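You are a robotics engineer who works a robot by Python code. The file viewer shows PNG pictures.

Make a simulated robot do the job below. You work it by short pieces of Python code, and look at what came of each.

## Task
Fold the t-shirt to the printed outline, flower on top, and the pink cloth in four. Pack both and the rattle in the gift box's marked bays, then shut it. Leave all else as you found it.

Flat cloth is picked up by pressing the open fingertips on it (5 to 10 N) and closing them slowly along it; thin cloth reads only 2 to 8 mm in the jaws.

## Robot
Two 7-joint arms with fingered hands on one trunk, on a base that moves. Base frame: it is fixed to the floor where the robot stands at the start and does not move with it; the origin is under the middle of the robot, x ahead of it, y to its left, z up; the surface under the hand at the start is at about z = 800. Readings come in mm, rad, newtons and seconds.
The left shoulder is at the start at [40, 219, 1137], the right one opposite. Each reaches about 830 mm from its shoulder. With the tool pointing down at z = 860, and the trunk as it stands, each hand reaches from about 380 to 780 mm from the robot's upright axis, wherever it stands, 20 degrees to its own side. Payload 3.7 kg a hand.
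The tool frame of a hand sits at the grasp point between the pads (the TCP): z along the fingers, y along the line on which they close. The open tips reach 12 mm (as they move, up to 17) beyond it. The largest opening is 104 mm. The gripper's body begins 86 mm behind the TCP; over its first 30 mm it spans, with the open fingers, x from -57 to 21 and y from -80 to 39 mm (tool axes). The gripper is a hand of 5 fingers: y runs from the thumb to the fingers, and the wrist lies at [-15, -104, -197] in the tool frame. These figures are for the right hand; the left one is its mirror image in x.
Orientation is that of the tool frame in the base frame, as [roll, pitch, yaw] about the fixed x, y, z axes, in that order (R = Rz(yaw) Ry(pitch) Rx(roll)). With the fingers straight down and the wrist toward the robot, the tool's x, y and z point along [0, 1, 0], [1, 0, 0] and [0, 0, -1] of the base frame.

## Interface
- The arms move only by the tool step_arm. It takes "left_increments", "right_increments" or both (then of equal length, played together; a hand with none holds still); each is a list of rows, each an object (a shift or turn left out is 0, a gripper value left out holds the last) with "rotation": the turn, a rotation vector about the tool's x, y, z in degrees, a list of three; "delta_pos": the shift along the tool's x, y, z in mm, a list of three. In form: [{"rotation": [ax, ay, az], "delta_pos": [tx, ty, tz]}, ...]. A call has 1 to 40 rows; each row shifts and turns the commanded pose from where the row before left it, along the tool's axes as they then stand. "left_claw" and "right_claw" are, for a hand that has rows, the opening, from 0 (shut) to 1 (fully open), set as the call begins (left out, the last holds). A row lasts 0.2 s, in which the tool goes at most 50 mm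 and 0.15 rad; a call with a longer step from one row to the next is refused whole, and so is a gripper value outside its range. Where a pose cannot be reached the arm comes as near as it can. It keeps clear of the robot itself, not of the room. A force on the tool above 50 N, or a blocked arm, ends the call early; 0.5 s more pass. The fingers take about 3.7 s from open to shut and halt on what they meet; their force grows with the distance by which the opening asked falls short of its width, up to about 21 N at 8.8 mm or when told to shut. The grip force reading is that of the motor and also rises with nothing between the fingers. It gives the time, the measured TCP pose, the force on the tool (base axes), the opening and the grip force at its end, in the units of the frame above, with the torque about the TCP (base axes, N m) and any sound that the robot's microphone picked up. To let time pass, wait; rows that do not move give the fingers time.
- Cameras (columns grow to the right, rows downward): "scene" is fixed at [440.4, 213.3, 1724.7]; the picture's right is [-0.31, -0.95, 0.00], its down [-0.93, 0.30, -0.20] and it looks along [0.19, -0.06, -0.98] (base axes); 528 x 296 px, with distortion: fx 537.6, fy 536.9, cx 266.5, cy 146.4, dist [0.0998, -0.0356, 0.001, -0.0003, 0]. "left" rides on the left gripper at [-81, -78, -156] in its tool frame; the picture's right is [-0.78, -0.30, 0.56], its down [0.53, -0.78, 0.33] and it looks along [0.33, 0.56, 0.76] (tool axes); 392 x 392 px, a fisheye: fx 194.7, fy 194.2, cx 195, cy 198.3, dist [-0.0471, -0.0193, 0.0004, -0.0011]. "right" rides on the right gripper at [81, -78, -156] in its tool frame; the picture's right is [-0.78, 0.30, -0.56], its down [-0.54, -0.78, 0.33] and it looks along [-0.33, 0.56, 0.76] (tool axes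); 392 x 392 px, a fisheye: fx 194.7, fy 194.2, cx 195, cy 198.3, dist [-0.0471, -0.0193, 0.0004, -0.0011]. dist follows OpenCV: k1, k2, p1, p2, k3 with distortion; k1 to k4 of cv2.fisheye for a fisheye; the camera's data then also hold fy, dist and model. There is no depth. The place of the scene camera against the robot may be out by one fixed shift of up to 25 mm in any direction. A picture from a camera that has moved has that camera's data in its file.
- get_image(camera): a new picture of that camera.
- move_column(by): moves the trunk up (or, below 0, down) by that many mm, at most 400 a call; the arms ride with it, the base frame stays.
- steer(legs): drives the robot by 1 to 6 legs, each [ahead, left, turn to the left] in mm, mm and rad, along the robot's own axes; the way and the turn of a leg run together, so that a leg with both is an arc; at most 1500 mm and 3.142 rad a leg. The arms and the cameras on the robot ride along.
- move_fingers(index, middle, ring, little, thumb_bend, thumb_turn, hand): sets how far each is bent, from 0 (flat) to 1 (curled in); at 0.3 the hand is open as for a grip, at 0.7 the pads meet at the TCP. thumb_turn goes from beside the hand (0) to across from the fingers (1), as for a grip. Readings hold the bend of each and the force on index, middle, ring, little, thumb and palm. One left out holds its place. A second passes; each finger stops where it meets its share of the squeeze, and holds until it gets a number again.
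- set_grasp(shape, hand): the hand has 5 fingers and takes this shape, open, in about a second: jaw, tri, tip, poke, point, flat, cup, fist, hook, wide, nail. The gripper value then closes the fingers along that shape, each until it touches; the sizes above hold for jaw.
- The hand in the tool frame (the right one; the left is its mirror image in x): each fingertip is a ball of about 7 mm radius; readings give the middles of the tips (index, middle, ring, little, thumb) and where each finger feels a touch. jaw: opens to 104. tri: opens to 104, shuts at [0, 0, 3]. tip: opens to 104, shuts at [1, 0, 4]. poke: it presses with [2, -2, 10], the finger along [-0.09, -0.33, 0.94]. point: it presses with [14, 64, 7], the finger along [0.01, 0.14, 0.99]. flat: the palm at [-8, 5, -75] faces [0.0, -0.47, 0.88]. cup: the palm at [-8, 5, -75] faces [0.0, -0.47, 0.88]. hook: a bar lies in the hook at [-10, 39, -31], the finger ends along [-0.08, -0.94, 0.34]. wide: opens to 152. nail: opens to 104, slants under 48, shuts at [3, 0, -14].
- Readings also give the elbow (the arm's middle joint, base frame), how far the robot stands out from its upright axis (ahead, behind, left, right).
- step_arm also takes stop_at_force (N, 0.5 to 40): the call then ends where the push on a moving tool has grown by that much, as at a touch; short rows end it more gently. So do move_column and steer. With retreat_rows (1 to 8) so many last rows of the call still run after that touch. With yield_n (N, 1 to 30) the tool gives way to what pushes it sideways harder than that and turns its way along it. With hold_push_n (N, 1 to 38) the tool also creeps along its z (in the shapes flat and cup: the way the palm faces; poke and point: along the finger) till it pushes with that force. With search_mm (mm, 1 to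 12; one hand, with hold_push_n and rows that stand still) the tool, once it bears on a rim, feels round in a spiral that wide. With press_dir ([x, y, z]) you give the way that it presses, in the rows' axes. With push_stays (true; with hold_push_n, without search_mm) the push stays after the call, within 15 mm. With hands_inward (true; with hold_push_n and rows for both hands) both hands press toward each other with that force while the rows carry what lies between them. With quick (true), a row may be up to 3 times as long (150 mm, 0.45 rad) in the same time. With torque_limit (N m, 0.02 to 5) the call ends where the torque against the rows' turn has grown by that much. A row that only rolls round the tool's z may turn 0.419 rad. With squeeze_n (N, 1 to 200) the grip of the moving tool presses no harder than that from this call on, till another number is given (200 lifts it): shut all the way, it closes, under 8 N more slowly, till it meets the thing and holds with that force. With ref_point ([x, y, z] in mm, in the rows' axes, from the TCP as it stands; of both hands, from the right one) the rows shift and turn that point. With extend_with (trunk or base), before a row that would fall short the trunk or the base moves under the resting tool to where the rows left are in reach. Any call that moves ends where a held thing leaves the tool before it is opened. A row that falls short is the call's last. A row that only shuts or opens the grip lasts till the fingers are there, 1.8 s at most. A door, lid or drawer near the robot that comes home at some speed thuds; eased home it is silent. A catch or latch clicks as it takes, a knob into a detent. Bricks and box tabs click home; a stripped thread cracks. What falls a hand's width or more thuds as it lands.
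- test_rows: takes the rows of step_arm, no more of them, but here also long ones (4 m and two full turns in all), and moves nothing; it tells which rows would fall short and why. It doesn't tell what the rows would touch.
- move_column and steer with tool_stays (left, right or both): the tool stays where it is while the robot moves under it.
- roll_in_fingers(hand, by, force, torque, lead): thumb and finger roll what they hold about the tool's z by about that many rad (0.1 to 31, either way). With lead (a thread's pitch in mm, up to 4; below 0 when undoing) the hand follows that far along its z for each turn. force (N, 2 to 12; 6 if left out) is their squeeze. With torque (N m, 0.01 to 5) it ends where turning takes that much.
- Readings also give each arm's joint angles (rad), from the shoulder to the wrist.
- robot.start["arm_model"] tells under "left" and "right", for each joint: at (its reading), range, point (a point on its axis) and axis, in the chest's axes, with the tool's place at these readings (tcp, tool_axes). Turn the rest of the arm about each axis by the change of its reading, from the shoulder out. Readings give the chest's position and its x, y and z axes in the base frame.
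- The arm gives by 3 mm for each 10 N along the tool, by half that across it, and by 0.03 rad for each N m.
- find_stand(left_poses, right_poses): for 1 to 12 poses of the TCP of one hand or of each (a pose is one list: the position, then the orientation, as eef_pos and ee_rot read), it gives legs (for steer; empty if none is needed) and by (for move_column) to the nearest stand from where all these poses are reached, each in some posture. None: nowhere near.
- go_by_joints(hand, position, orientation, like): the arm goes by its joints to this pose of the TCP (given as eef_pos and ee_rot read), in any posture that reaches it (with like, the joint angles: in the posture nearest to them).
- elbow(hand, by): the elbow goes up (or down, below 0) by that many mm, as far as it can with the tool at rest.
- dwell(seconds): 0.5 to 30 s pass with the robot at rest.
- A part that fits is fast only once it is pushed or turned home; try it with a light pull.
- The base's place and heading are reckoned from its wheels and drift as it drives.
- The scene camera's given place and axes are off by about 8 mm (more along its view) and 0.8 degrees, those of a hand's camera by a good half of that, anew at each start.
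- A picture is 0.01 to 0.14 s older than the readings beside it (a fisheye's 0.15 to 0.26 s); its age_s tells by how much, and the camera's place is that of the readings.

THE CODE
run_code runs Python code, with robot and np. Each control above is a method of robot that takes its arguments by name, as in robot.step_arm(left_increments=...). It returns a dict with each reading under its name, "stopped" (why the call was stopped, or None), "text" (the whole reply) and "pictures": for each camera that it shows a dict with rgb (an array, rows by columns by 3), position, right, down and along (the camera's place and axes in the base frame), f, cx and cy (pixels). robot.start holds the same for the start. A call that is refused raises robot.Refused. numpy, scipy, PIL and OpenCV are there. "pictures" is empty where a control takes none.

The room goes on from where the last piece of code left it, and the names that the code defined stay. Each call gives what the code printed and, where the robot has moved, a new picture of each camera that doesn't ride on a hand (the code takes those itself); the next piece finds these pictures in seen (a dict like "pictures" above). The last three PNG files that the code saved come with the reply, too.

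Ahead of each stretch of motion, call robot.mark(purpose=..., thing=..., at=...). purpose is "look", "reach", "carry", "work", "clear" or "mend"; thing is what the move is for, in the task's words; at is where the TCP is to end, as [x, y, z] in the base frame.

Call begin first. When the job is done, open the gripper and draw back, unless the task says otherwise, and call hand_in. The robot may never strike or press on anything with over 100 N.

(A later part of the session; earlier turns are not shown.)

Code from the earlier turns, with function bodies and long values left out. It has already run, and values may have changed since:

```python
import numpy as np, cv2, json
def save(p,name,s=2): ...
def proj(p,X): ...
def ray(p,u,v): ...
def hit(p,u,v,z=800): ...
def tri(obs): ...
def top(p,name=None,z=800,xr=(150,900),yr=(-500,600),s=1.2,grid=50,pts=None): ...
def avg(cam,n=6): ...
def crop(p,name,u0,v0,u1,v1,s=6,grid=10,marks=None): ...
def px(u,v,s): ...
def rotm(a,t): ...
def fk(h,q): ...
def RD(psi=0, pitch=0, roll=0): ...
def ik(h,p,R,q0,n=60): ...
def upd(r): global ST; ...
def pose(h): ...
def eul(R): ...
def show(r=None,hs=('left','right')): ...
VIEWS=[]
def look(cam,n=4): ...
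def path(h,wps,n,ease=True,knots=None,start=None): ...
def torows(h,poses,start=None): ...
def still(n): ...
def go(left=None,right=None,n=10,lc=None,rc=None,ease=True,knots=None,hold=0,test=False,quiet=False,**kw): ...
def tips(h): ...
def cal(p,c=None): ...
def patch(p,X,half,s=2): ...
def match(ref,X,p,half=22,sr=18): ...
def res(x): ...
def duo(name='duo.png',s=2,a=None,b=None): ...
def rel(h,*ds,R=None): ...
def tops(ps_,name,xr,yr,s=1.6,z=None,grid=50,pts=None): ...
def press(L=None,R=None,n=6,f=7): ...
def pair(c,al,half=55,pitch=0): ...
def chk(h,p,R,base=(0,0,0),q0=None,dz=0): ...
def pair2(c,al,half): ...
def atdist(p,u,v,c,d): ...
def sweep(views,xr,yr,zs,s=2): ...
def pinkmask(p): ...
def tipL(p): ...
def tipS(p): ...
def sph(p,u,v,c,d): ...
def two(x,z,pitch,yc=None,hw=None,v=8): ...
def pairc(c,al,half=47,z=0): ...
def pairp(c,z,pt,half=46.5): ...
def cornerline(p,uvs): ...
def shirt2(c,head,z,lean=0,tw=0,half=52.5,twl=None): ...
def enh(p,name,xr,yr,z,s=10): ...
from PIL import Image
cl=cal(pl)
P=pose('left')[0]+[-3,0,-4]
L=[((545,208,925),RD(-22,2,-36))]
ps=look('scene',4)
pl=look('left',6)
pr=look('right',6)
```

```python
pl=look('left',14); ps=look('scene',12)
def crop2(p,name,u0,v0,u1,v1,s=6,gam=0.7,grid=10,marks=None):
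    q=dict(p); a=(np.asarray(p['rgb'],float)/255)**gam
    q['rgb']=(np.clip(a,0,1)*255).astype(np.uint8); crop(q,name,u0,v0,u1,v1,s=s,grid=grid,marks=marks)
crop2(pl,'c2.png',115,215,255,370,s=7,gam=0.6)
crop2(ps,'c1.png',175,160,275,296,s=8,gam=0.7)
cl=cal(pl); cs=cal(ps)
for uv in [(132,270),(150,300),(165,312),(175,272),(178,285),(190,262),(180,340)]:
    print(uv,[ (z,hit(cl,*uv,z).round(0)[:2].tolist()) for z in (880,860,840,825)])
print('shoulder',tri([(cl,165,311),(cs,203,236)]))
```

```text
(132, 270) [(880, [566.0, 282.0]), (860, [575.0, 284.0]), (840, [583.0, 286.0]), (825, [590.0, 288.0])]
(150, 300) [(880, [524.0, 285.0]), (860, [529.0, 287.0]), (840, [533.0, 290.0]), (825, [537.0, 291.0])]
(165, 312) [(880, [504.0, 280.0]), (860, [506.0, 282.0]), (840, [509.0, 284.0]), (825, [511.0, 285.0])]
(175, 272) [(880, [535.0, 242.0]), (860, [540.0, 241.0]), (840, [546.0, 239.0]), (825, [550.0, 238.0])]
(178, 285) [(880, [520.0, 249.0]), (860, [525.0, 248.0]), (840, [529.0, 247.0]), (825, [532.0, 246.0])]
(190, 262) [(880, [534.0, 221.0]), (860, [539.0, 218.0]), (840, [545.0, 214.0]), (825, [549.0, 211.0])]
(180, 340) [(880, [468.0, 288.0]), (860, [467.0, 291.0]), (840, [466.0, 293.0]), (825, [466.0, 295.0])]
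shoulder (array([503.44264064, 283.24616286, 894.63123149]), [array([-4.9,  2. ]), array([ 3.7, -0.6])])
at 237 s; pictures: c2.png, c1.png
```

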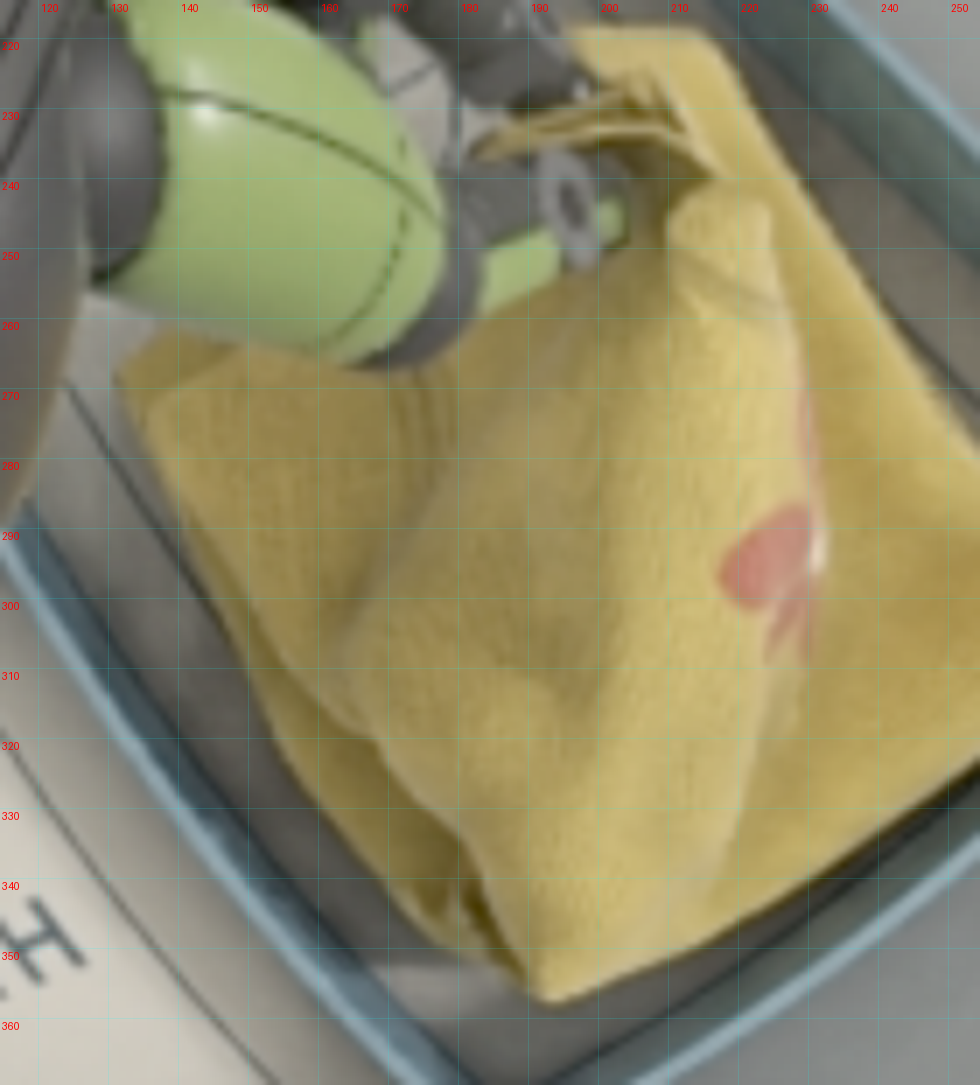

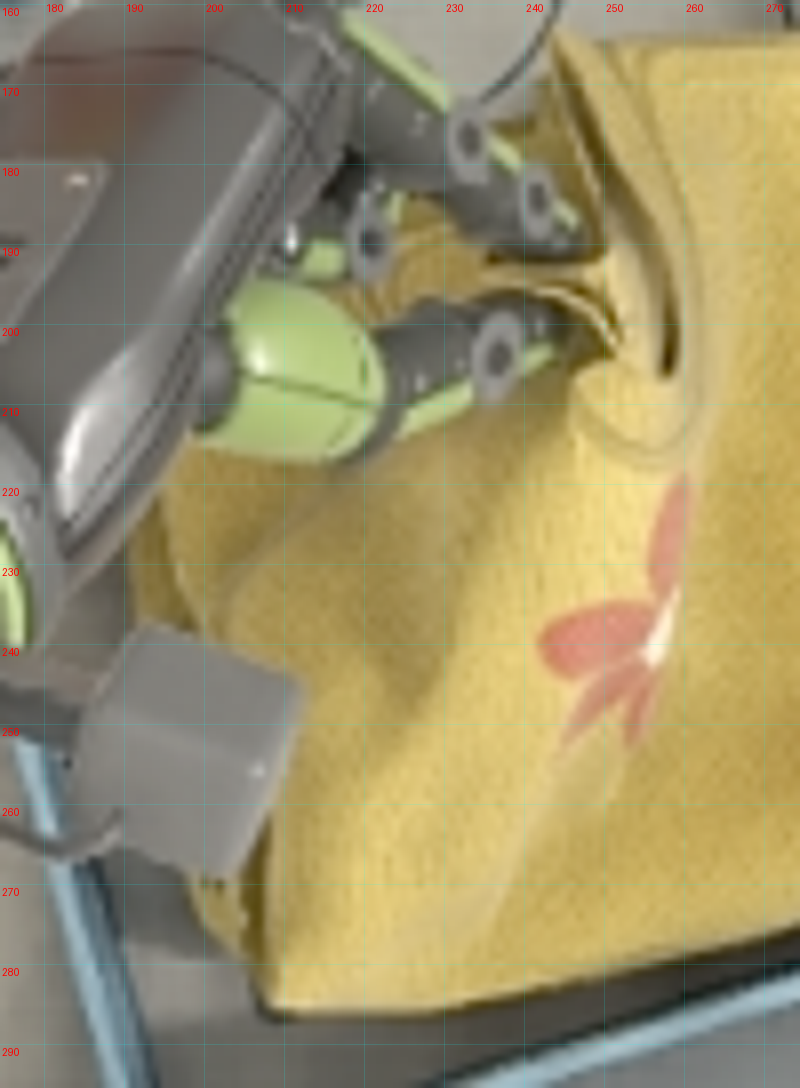

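```python
robot.mark(purpose='mend',thing='t-shirt',at=[595,293,845])
L=[((566,214,886),RD(-20,2,-36)),((586,256,876),RD(-14,2,-28)),((595,292,848),RD(-6,2,-12))]
go(L,None,n=12,test=True)
r=go(L,None,n=12)
ps=look('scene',6); pl=look('left',8); pr=look('right',6)
duo()
crop2(pl,'c2.png',130,150,360,380,s=4)
crop2(ps,'c1.png',145,135,330,296,s=5,grid=20)
```

```text
TEST every row is in reach
left fingertips at the last pose, as now bent (base frame): [[597.0, 289.0, 845.0], [593.0, 313.0, 903.0], [593.0, 330.0, 907.0], [594.0, 343.0, 910.0], [583.0, 294.0, 845.0]]
t 239.6 stopped None
  left [595.2 291.8 847.9] psi -6 z [ 0.01 -0.21 -0.98] F [0.1, -0.5, -0.3] w 0.0 gf 20.5 ff [0.0, 0.1, 0.1, 0.0, 0.0, 0.0] 
      q [0.684, 0.497, -0.185, 1.382, 0.749, -1.319, 0.047] elb [216.1, 367.9, 931.0]
  >> ["left joints allow a turn about the tool's z of: [1.222, -2.094]"]
at 241 s; pictures: scene, duo.png, c2.png, c1.png
```

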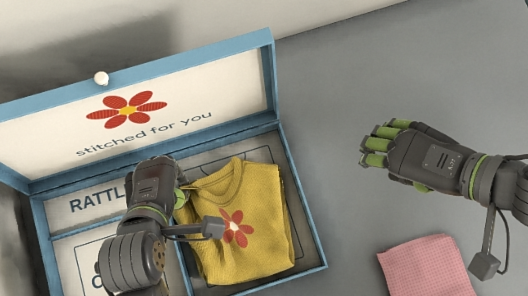

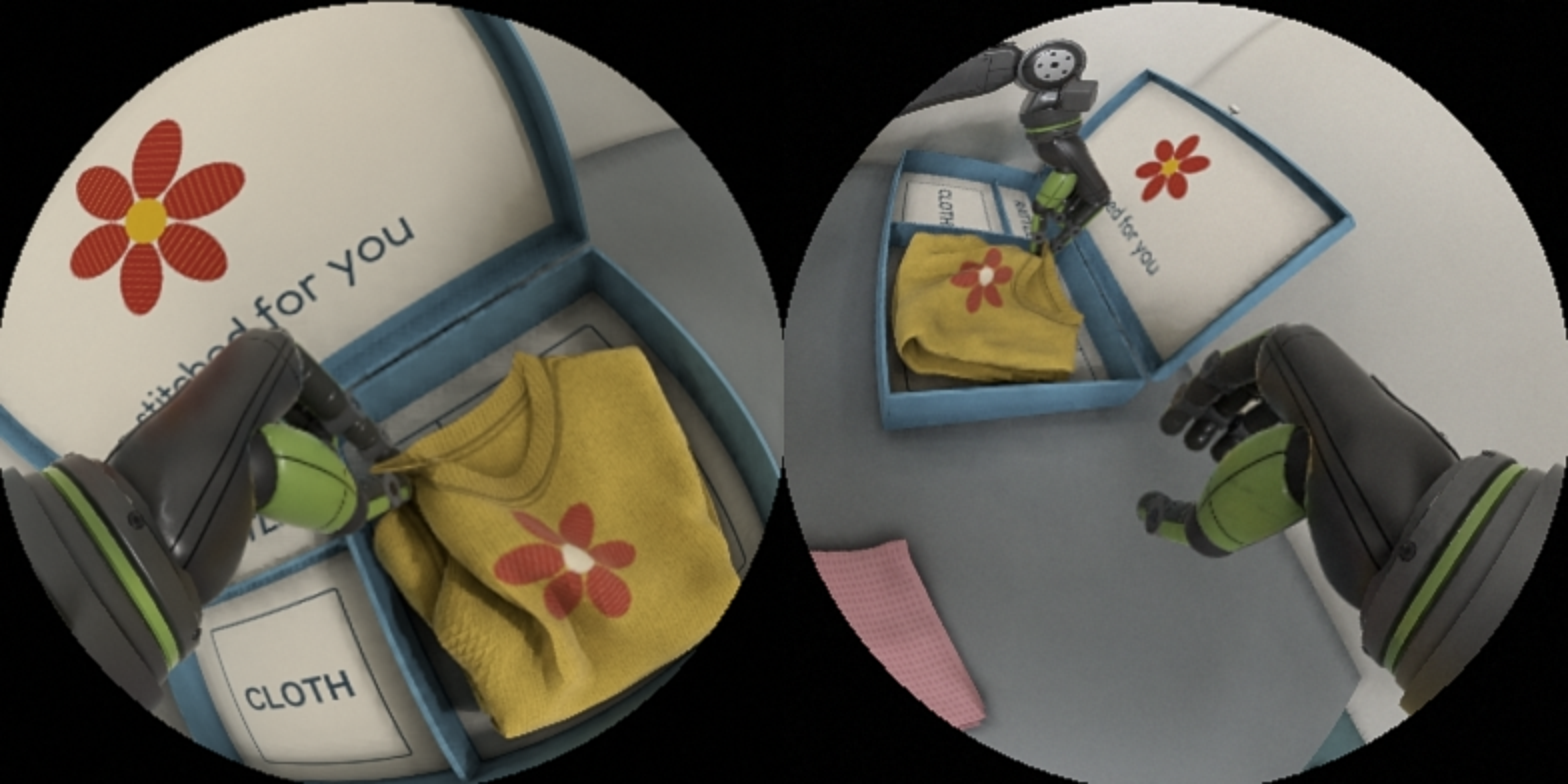

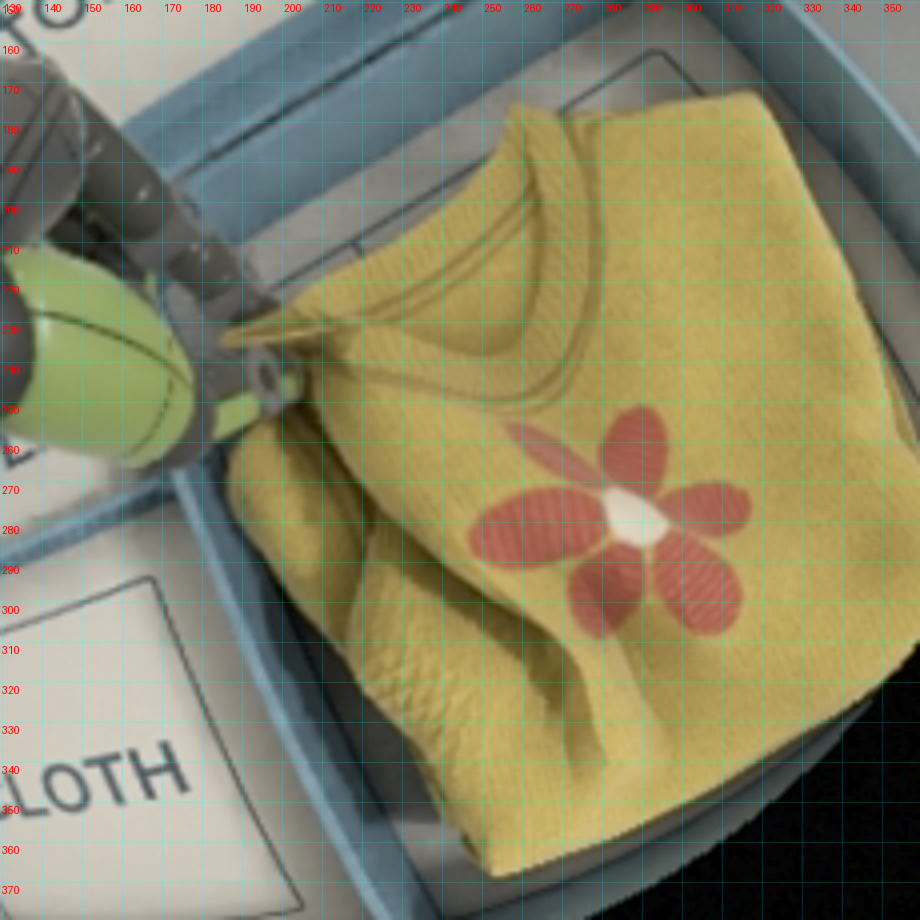

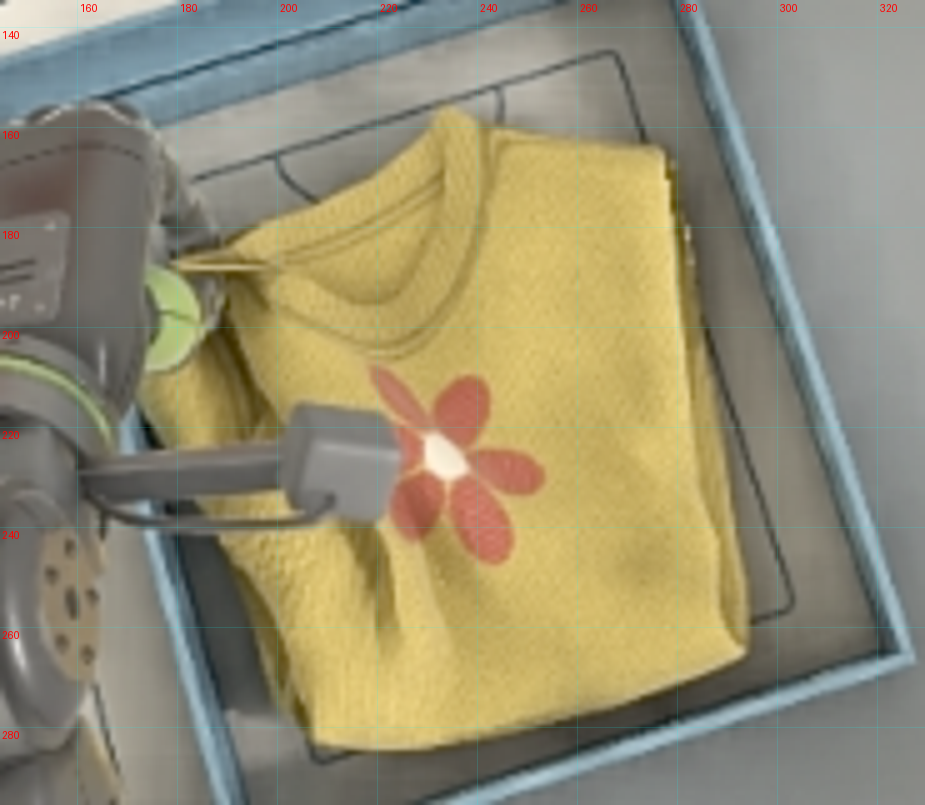

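```python
cl=cal(pl); cs=cal(ps); cr=cal(pr)
crop2(pr,'c3.png',40,100,160,205,s=8)
def T(name,*obs):
    X,e=tri(list(obs)); print(name,X.round(0),np.round(e,1).tolist()); return X
T('flower',(cl,288.5,278.5),(cs,233.5,225.5),(cr,101,136))
T('foldL',(cl,253,368),(cs,207.5,283),(cr,64,117))
T('collarR',(cl,257,175),(cs,232,156),(cr,149,160))
T('shR',(cl,319,172.5),(cs,277,164),(cr,146,182))
for z in (840,825,810): print(z,'bulge',hit(cs,171.5,212,z).round(0),hit(cl,186,270,z).round(0),hit(cl,205,300,z).round(0),hit(cl,222,325,z).round(0),'hemR',hit(cs,279,167,z).round(0),'foldR',hit(cs,293.5,264,z).round(0))
print('outline',[hit(cs,u,v,805).round(0) for u,v in[(267.5,144.5),(303,256),(207.5,287)]])
```

```text
flower [507. 242. 847.] [[-1.7, 4.2], [1.1, -0.0], [1.6, 0.4]]
foldL [437. 307. 835.] [[-2.9, 3.8], [1.1, -0.0], [1.2, 1.4]]
collarR [619. 208. 827.] [[-1.3, 4.4], [2.2, -0.6], [1.6, -0.7]]
shR [579. 145. 830.] [[-1.0, 0.4], [0.3, 1.5], [1.4, 0.3]]
840 bulge [561. 331. 840.] [566. 317. 840.] [530. 312. 840.] [501. 308. 840.] hemR [574. 144. 840.] foldR [422. 173. 840.]
825 bulge [563. 333. 825.] [571. 322. 825.] [532. 317. 825.] [500. 313. 825.] hemR [577. 143. 825.] foldR [421. 172. 825.]
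810 bulge [565. 335. 810.] [576. 328. 810.] [534. 322. 810.] [500. 317. 810.] hemR [579. 142. 810.] foldR [421. 171. 810.]
outline [array([623., 148., 805.]), array([428., 152., 805.]), array([431., 314., 805.])]
at 241 s; pictures: c3.png
```

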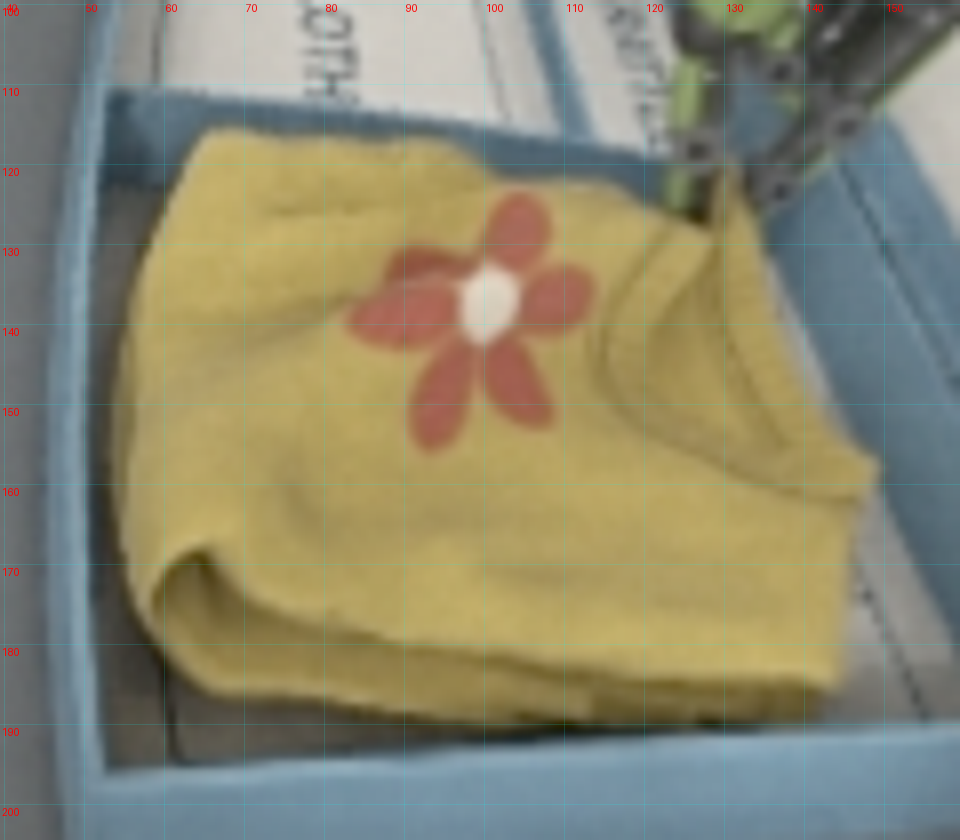

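```python
r=go([((598,297,838),RD(-4,2,-8))],None,n=3,quiet=True)
robot.mark(purpose='mend',thing='t-shirt',at=[553,312,880])
L=[((601,297,846),RD(-4,2,-8)),((596,300,872),RD(-4,2,-5)),((556,312,885),RD(-8,2,-5))]
Rr=[((520,60,925),RD(45,20)),((545,140,895),RD(45,22))]
go(L,Rr,n=9,test=True)
r=go(L,Rr,n=9,lc=0.2,rc=0.2)
ps=look('scene',6); pl=look('left',8); pr=look('right',8)
duo()
crop2(pl,'c2.png',130,130,360,360,s=4)
crop2(ps,'c1.png',145,135,330,296,s=5,grid=20)
```

```text
>> ["left joints allow a turn about the tool's z of: [1.222, -2.094]"]
TEST every row is in reach
left fingertips at the last pose, as now bent (base frame): [[558.0, 310.0, 881.0], [553.0, 327.0, 942.0], [553.0, 343.0, 948.0], [555.0, 356.0, 952.0], [544.0, 315.0, 881.0]]
right fingertips at the last pose, as now bent (base frame): [[556.0, 161.0, 900.0], [569.0, 149.0, 900.0], [580.0, 136.0, 903.0], [588.0, 123.0, 915.0], [530.0, 125.0, 883.0]]
t 246.7 stopped None
  left [555.7 312.2 884.3] psi -8 z [ 0.02 -0.09 -1.  ] F [0.1, -0.3, 0.2] w 24.5 gf 0.0 ff [0.0, 0.0, 0.0, 0.1, 0.0, 0.0] 
      q [0.632, 0.597, -0.169, 1.621, 0.735, -1.456, 0.093] elb [194.9, 394.9, 933.0]
  right [544.6 140.3 894.1] psi 45 z [ 0.26  0.26 -0.93] F [0.3, 0.0, -0.2] w 20.4 gf 0.0 ff [0.0, 0.0, 0.0, 0.1, 0.0, 0.1] 
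      q [1.319, 0.213, -1.536, 1.484, 0.646, -0.677, 0.826] elb [328.1, -266.1, 1057.1]
  >> ["left joints allow a turn about the tool's z of: [1.745, -2.618]", "right joints allow a turn about the tool's z of: [1.745, -0.349]"]
at 247 s; pictures: scene, duo.png, c2.png, c1.png
```

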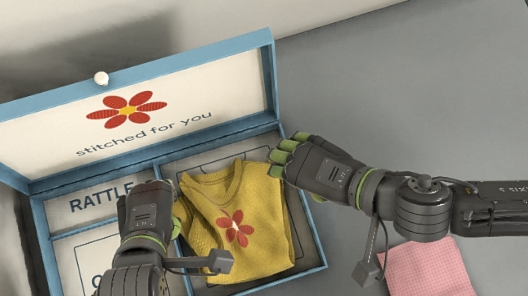

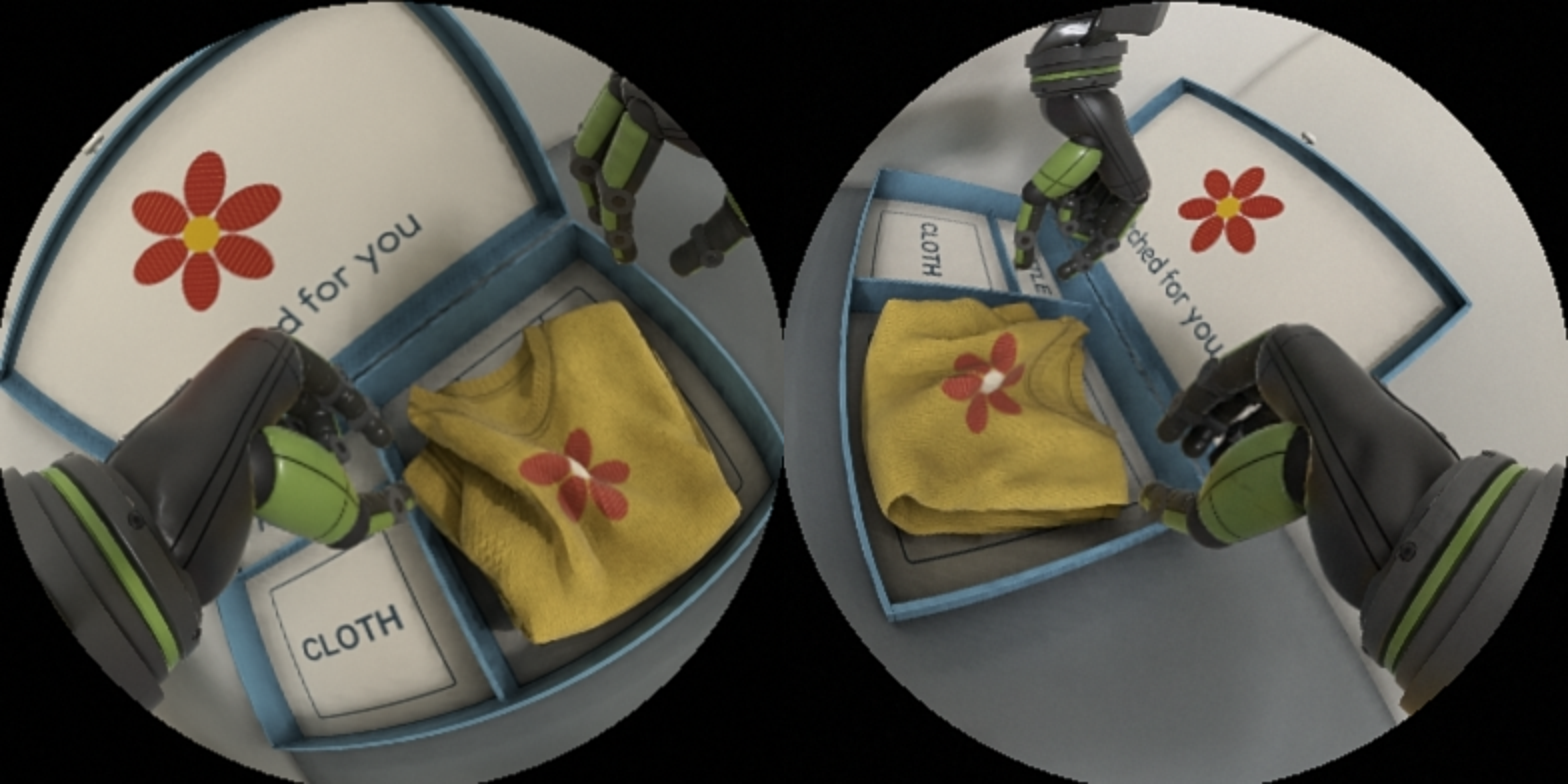

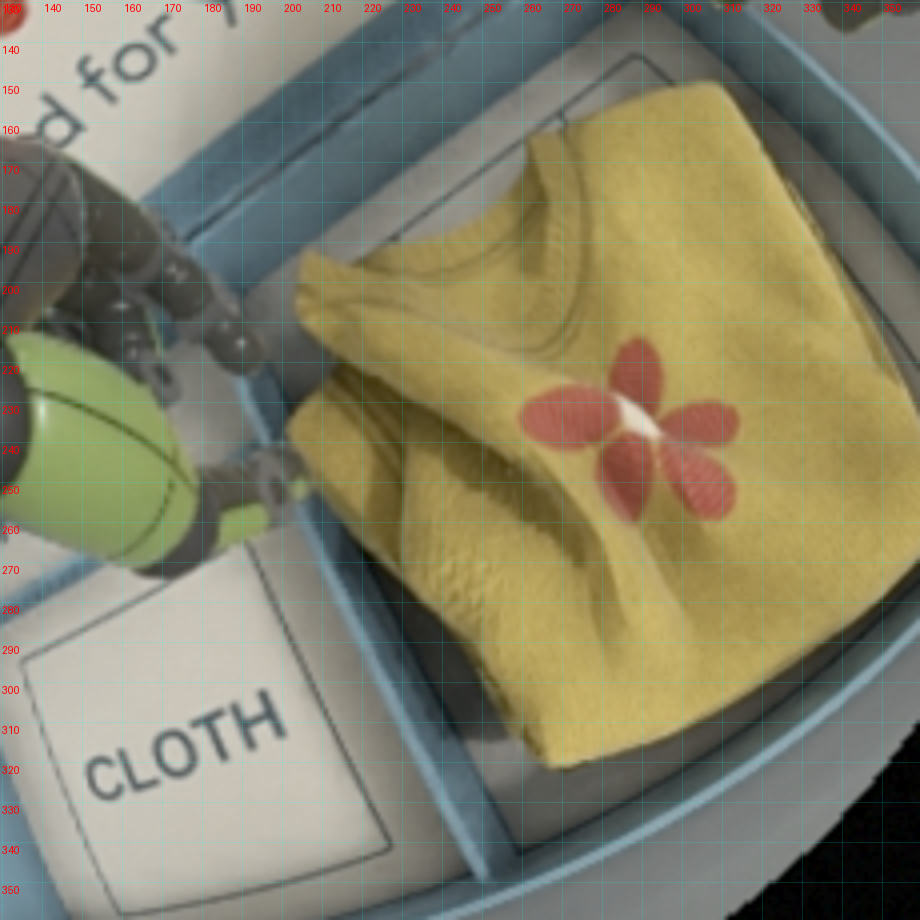

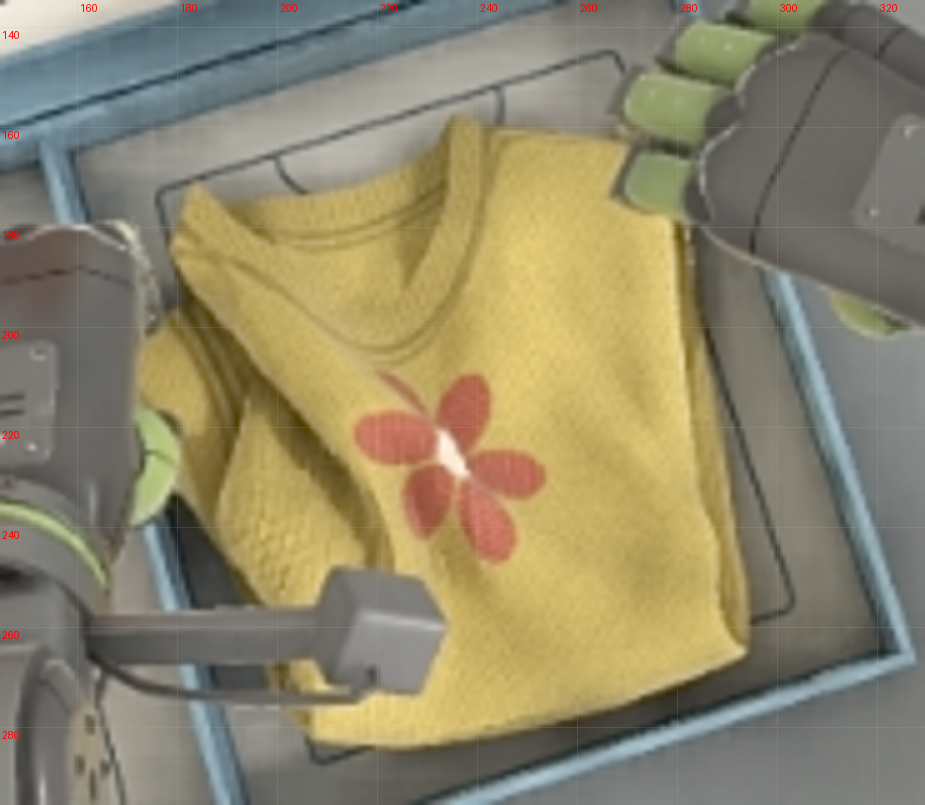

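```python
cl=cal(pl); cs=cal(ps); cr=cal(pr)
crop2(pr,'c3.png',25,135,190,285,s=6)
for uv in [(200,237),(210,253),(222,268),(236,283),(250,298),(214,220),(228,243)]:
    print(uv,[ (z,hit(cl,*uv,z).round(0)[:2].tolist()) for z in (842,832,822,812)])
print('div top',[hit(cl,*uv,843).round(0) for uv in[(192,224),(216,277),(238,322)]])
T('flower',(cl,289,233),(cs,234.5,225),(cr,104,190))
T('collarL',(cl,204,193),(cs,183.5,171.5),(cr,152,164))
T('petalL',(cl,259,234),(cs,215,222),(cr,114,167))
T('nose',(cl,200,237),(cs,172,205),(cr,118,153))
```

```text
(200, 237) [(842, [567.0, 322.0]), (832, [572.0, 326.0]), (822, [578.0, 329.0]), (812, [583.0, 333.0])]
(210, 253) [(842, [543.0, 321.0]), (832, [547.0, 324.0]), (822, [551.0, 327.0]), (812, [555.0, 331.0])]
(222, 268) [(842, [520.0, 317.0]), (832, [523.0, 320.0]), (822, [525.0, 323.0]), (812, [528.0, 326.0])]
(236, 283) [(842, [497.0, 311.0]), (832, [498.0, 314.0]), (822, [500.0, 317.0]), (812, [502.0, 319.0])]
(250, 298) [(842, [474.0, 306.0]), (832, [475.0, 308.0]), (822, [475.0, 311.0]), (812, [476.0, 314.0])]
(214, 220) [(842, [575.0, 297.0]), (832, [580.0, 299.0]), (822, [586.0, 302.0]), (812, [592.0, 304.0])]
(228, 243) [(842, [541.0, 297.0]), (832, [544.0, 299.0]), (822, [548.0, 301.0]), (812, [552.0, 303.0])]
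div top [array([588., 324., 843.]), array([514., 327., 843.]), array([456., 329., 843.])]
flower [508. 240. 836.] [[-1.4, 3.5], [1.4, 0.2], [2.6, 0.3]]
collarL [617. 293. 837.] [[-0.5, 2.3], [0.4, 0.3], [1.9, 0.4]]
petalL [523. 266. 851.] [[-1.4, 3.6], [1.5, -1.1], [1.1, -0.1]]
nose [572. 330. 822.] [[1.1, 4.0], [-0.5, 1.2], [4.0, 0.7]]
at 247 s; pictures: c3.png
```

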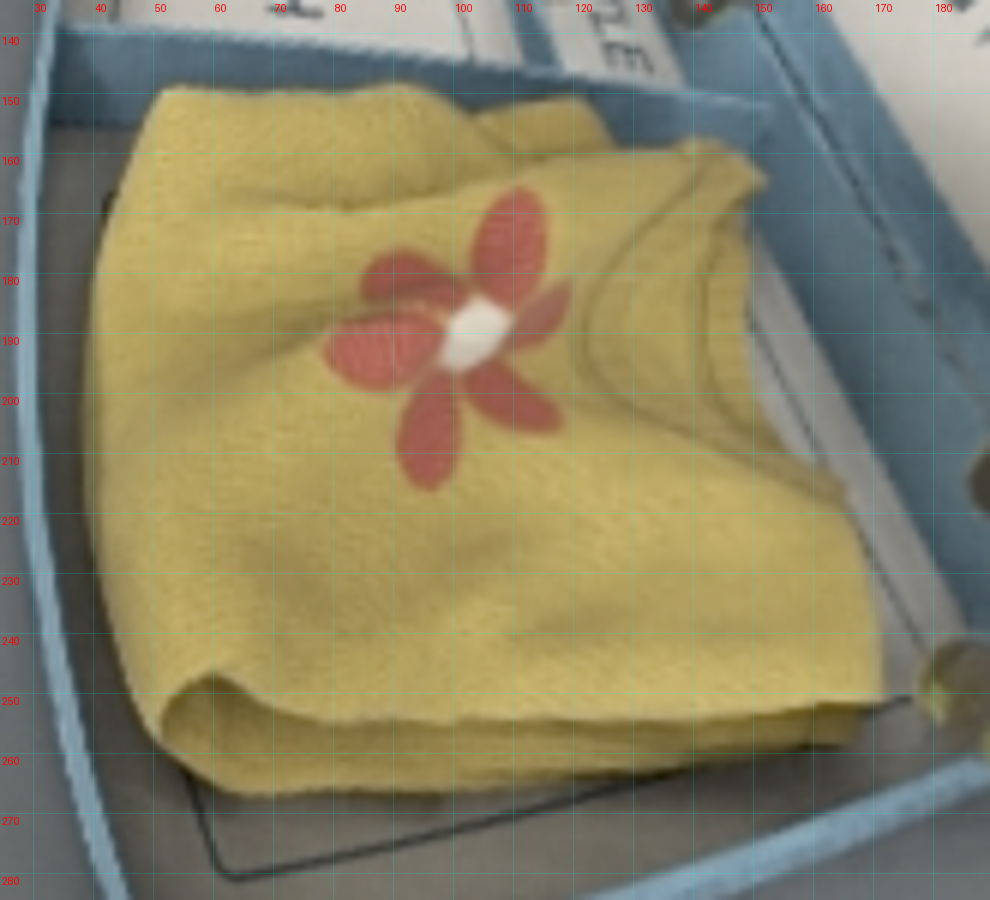

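```python
robot.mark(purpose='mend',thing='t-shirt',at=[550,292,830])
L=[((552,313,826),RD(-5,2,-4))]
Rr=[((548,172,860),RD(45,20)),((548,178,819),RD(45,18))]
r=go(L,Rr,n=7,rc=0.0,stop_at_force=6)
pl0=look('left',5)
r=go([((550,292,829),RD(-5,2,-8))],None,n=6)
ps=look('scene',6); pl=look('left',8); pr=look('right',8)
crop2(pl0,'c3.png',130,130,360,360,s=4)
crop2(pl,'c2.png',130,130,360,360,s=4)
crop2(ps,'c1.png',145,135,330,296,s=5,grid=20)
```

```text
t 250.8 stopped None
  left [551.6 313.7 826.5] psi -5 z [ 0.02 -0.07 -1.  ] F [0.5, 0.0, 0.3] w 15.0 gf 0.9 ff [0.1, 0.0, 0.0, 0.0, 0.1, 0.0] 
      q [0.515, 0.572, -0.18, 1.606, 0.648, -1.33, 0.122] elb [173.0, 388.9, 911.1]
  right [548.4 178.8 820.3] psi 45 z [ 0.22  0.22 -0.95] F [0.2, 0.2, 0.5] w 0.0 gf 20.8 ff [0.0, 0.0, 0.0, 0.0, 0.0, 0.0] 
      q [1.21, 0.037, -1.571, 1.216, 0.602, -0.609, 0.787] elb [320.9, -209.9, 1022.0]
  >> ["left joints allow a turn about the tool's z of: [1.745, -2.618]", "right joints allow a turn about the tool's z of: [1.222, -0.175]"]
t 252.6 stopped None
  left [550.4 290.7 828.3] psi -5 z [ 0.03 -0.14 -0.99] F [0.2, 0.4, -0.1] w 15.0 gf 0.7 ff [0.0, 0.0, 0.0, 0.0, 0.0, 0.0] 
      q [0.506, 0.543, -0.169, 1.625, 0.672, -1.33, 0.15] elb [173.0, 381.0, 904.9]
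  >> ["left joints allow a turn about the tool's z of: [1.745, -2.618]"]
at 253 s; pictures: scene, c3.png, c2.png, c1.png
```

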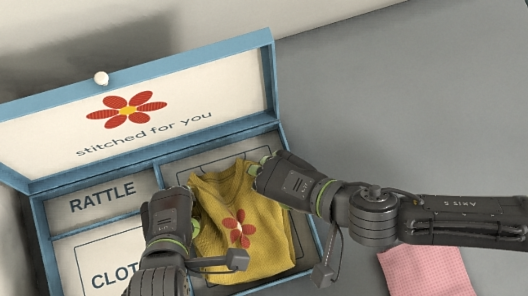

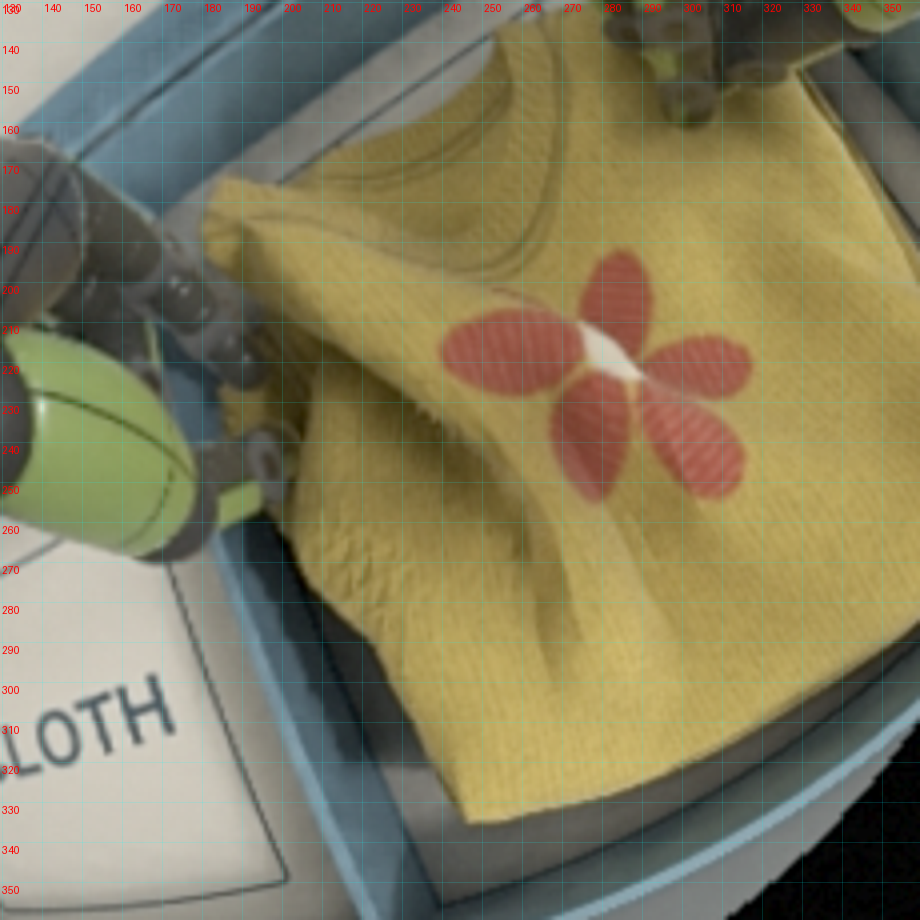

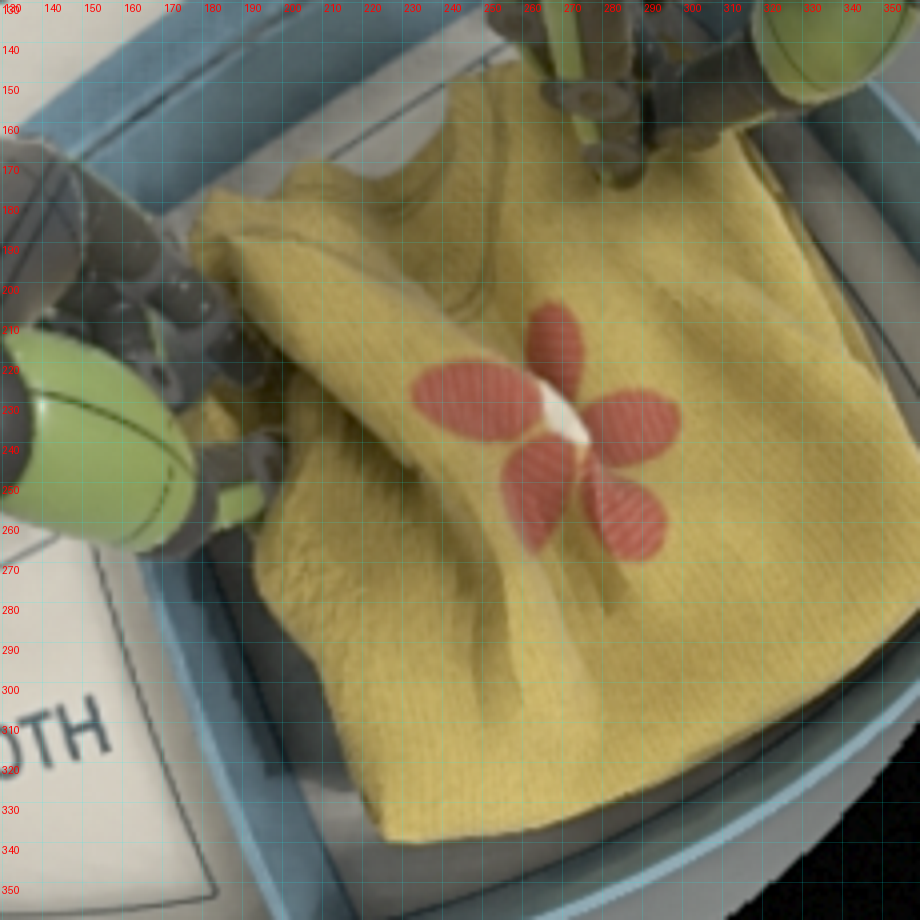

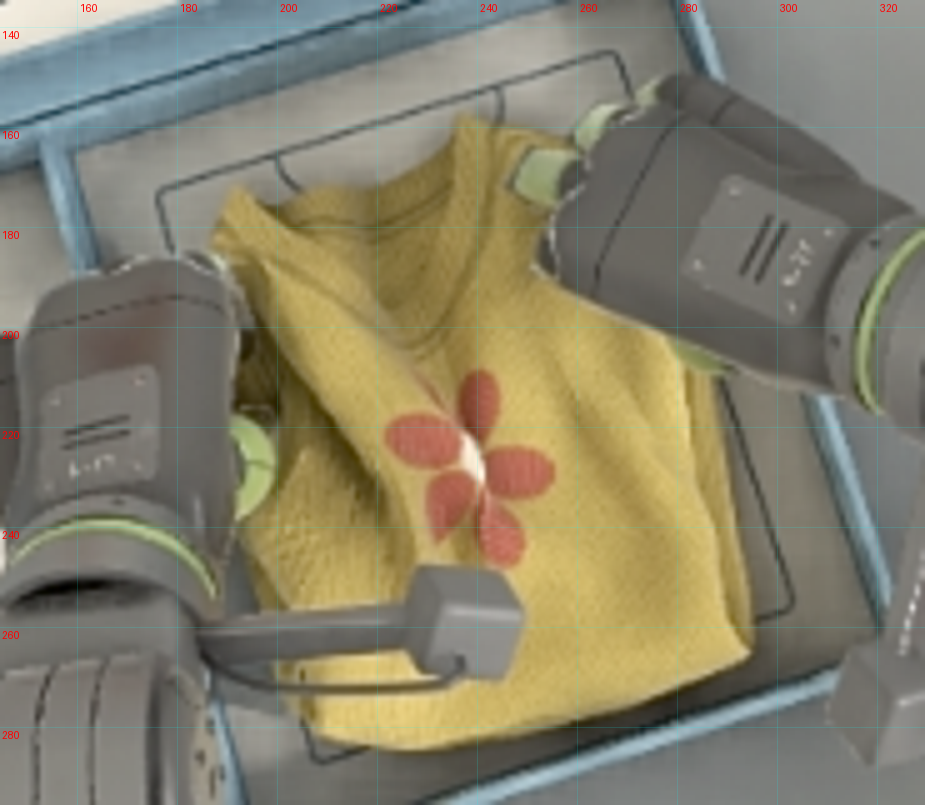

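```python
r=go([((550,293,825),None)],None,n=5,lc=0.0)
r=go([((549,285,848),RD(-5,2,-14))],None,n=4)
ps=look('scene',6); pl=look('left',8); pr=look('right',8)
crop2(pl,'c2.png',130,130,360,360,s=4)
crop2(pr,'c3.png',40,110,230,290,s=5)
crop2(ps,'c1.png',145,135,330,296,s=5,grid=20)
```

```text
t 254.3 stopped None
  left [549.4 293.7 825.3] psi -5 z [ 0.03 -0.14 -0.99] F [0.1, -0.1, 0.2] w 7.5 gf 20.4 ff [0.0, 0.0, 0.1, 0.0, 0.1, 0.0] 
      q [0.497, 0.548, -0.166, 1.62, 0.675, -1.321, 0.145] elb [171.1, 382.0, 905.0]
  >> ["left joints allow a turn about the tool's z of: [1.745, -2.618]"]
t 255.5 stopped None
  left [549.4 285.1 848. ] psi -5 z [ 0.01 -0.24 -0.97] F [-0.1, -0.2, -0.2] w 7.5 gf 20.6 ff [0.1, 0.0, 0.1, 0.0, 0.0, 0.1] 
      q [0.529, 0.543, -0.122, 1.614, 0.77, -1.368, 0.161] elb [178.0, 381.0, 908.9]
  >> ["left joints allow a turn about the tool's z of: [1.745, -1.396]"]
at 256 s; pictures: scene, c2.png, c3.png, c1.png
```

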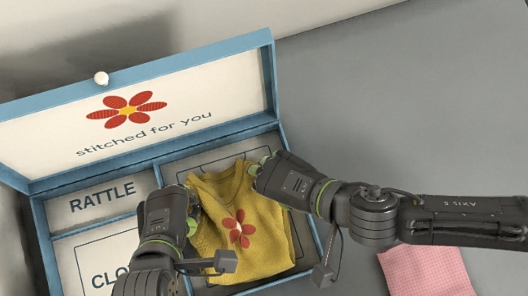

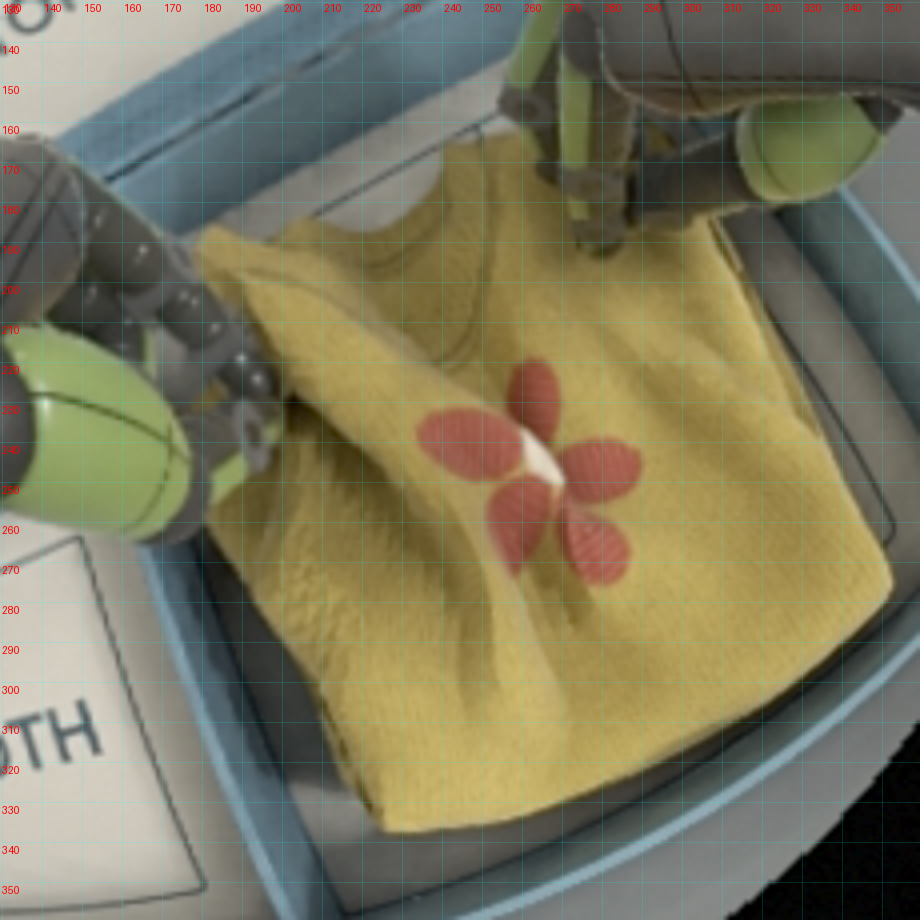

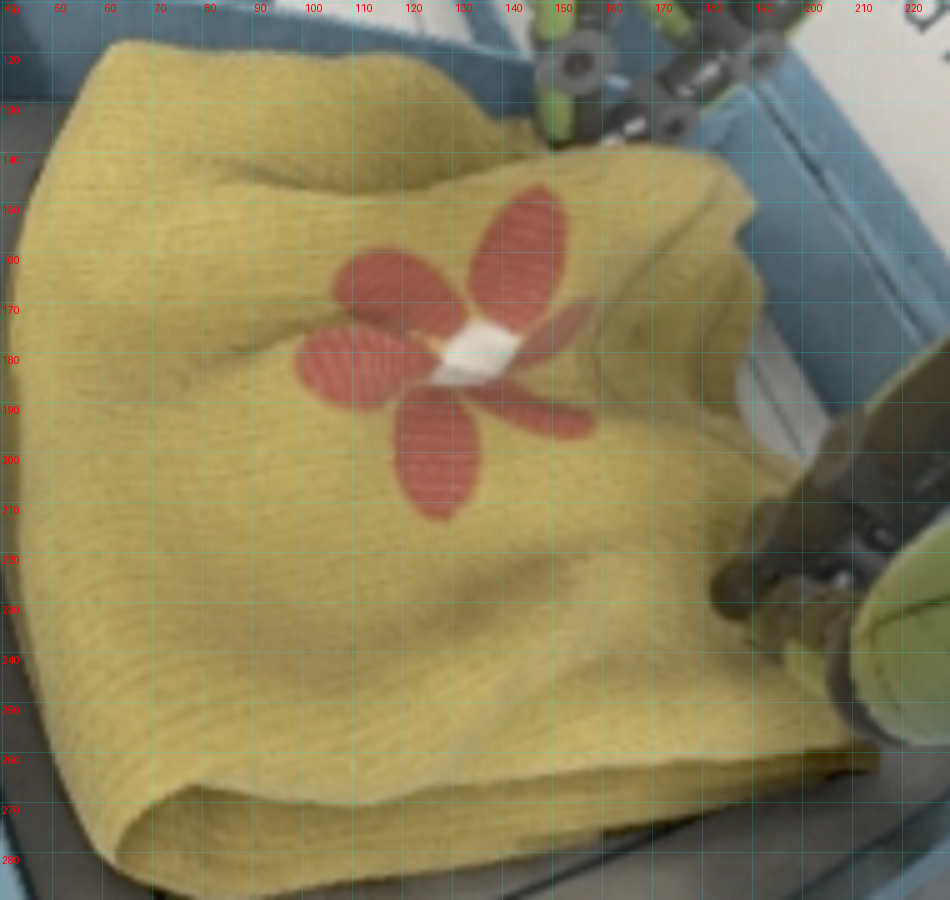

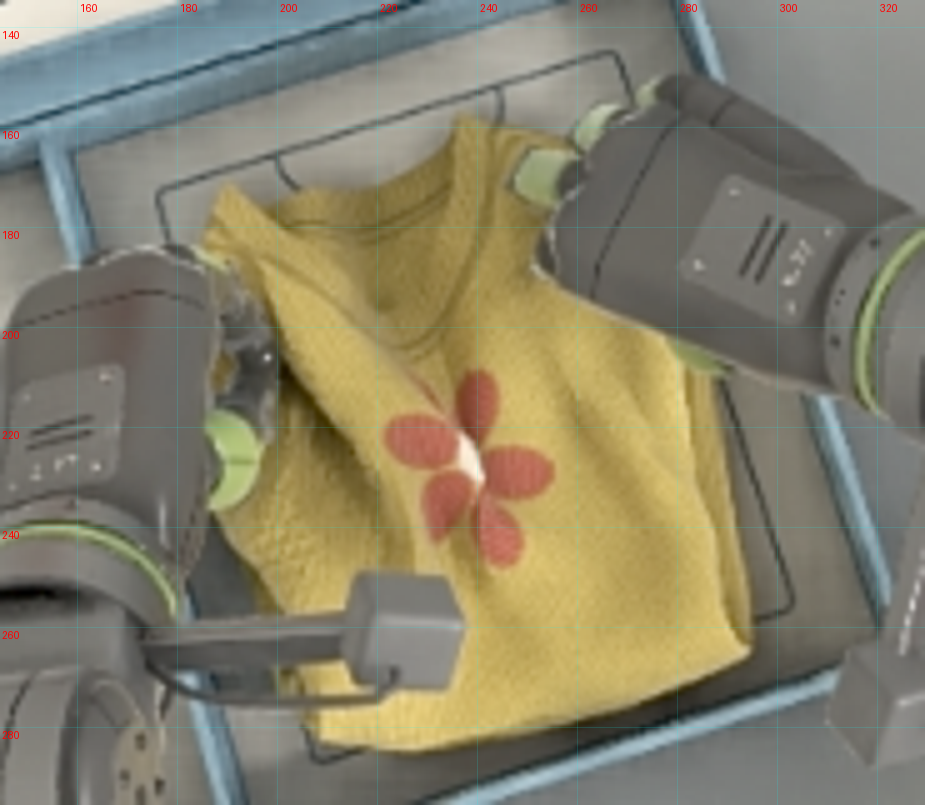

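```python
idx=[44,59,101,104,107,110,113,124,129,140,148]
ims=[np.asarray(VIEWS[i]['rgb']).astype(np.uint8) for i in idx]
from PIL import ImageDraw
W_=Image.new('RGB',(528*3,296*4))
for k,(i,a) in enumerate(zip(idx,ims)):
    im=Image.fromarray(a); ImageDraw.Draw(im).text((5,5),f"{i} t={VIEWS[i]['t']:.0f}",fill=(255,0,0)); W_.paste(im,((k%3)*528,(k//3)*296))
W_.save('hist.png')
print([(i,v['cam'][0],round(v['t'])) for i,v in enumerate(VIEWS) if 76<=i<=150])
```

```text
[(76, 'l', 119), (77, 'l', 119), (78, 'l', 119), (79, 'l', 119), (80, 'l', 119), (81, 'r', 119), (82, 'l', 119), (83, 'l', 119), (84, 'l', 119), (85, 'l', 119), (86, 'l', 122), (87, 'l', 124), (88, 'l', 130), (89, 'l', 130), (90, 'r', 130), (91, 'l', 130), (92, 'l', 130), (93, 'l', 130), (94, 'l', 130), (95, 'r', 130), (96, 'l', 136), (97, 'l', 136), (98, 'l', 136), (99, 'l', 136), (100, 'r', 136), (101, 's', 136), (102, 'l', 141), (103, 'r', 141), (104, 's', 141), (105, 'l', 145), (106, 'r', 145), (107, 's', 145), (108, 'l', 147), (109, 'r', 147), (110, 's', 147), (111, 'l', 151), (112, 'r', 151), (113, 's', 151), (114, 'l', 151), (115, 'r', 151), (116, 's', 151), (117, 'l', 155), (118, 'r', 155), (119, 'l', 159), (120, 'r', 159), (121, 'l', 166), (122, 'l', 166), (123, 'r', 166), (124, 's', 166), (125, 'l', 172), (126, 'r', 172), (127, 'l', 180), (128, 'r', 180), (129, 's', 180), (130, 's', 180), (131, 'l', 183), (132, 'r', 183), (133, 'l', 188), (134, 'r', 188), (135, 'l', 193), (136, 'l', 193), (137, 'r', 193), (138, 'l', 193), (139, 'r', 193), (140, 's', 193), (141, 'l', 196), (142, 'l', 196), (143, 'r', 196), (144, 'l', 202), (145, 'r', 202), (146, 'l', 202), (147, 'r', 202), (148, 's', 202), (149, 'l', 204), (150, 'r', 204)]
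at 256 s; pictures: hist.png
```

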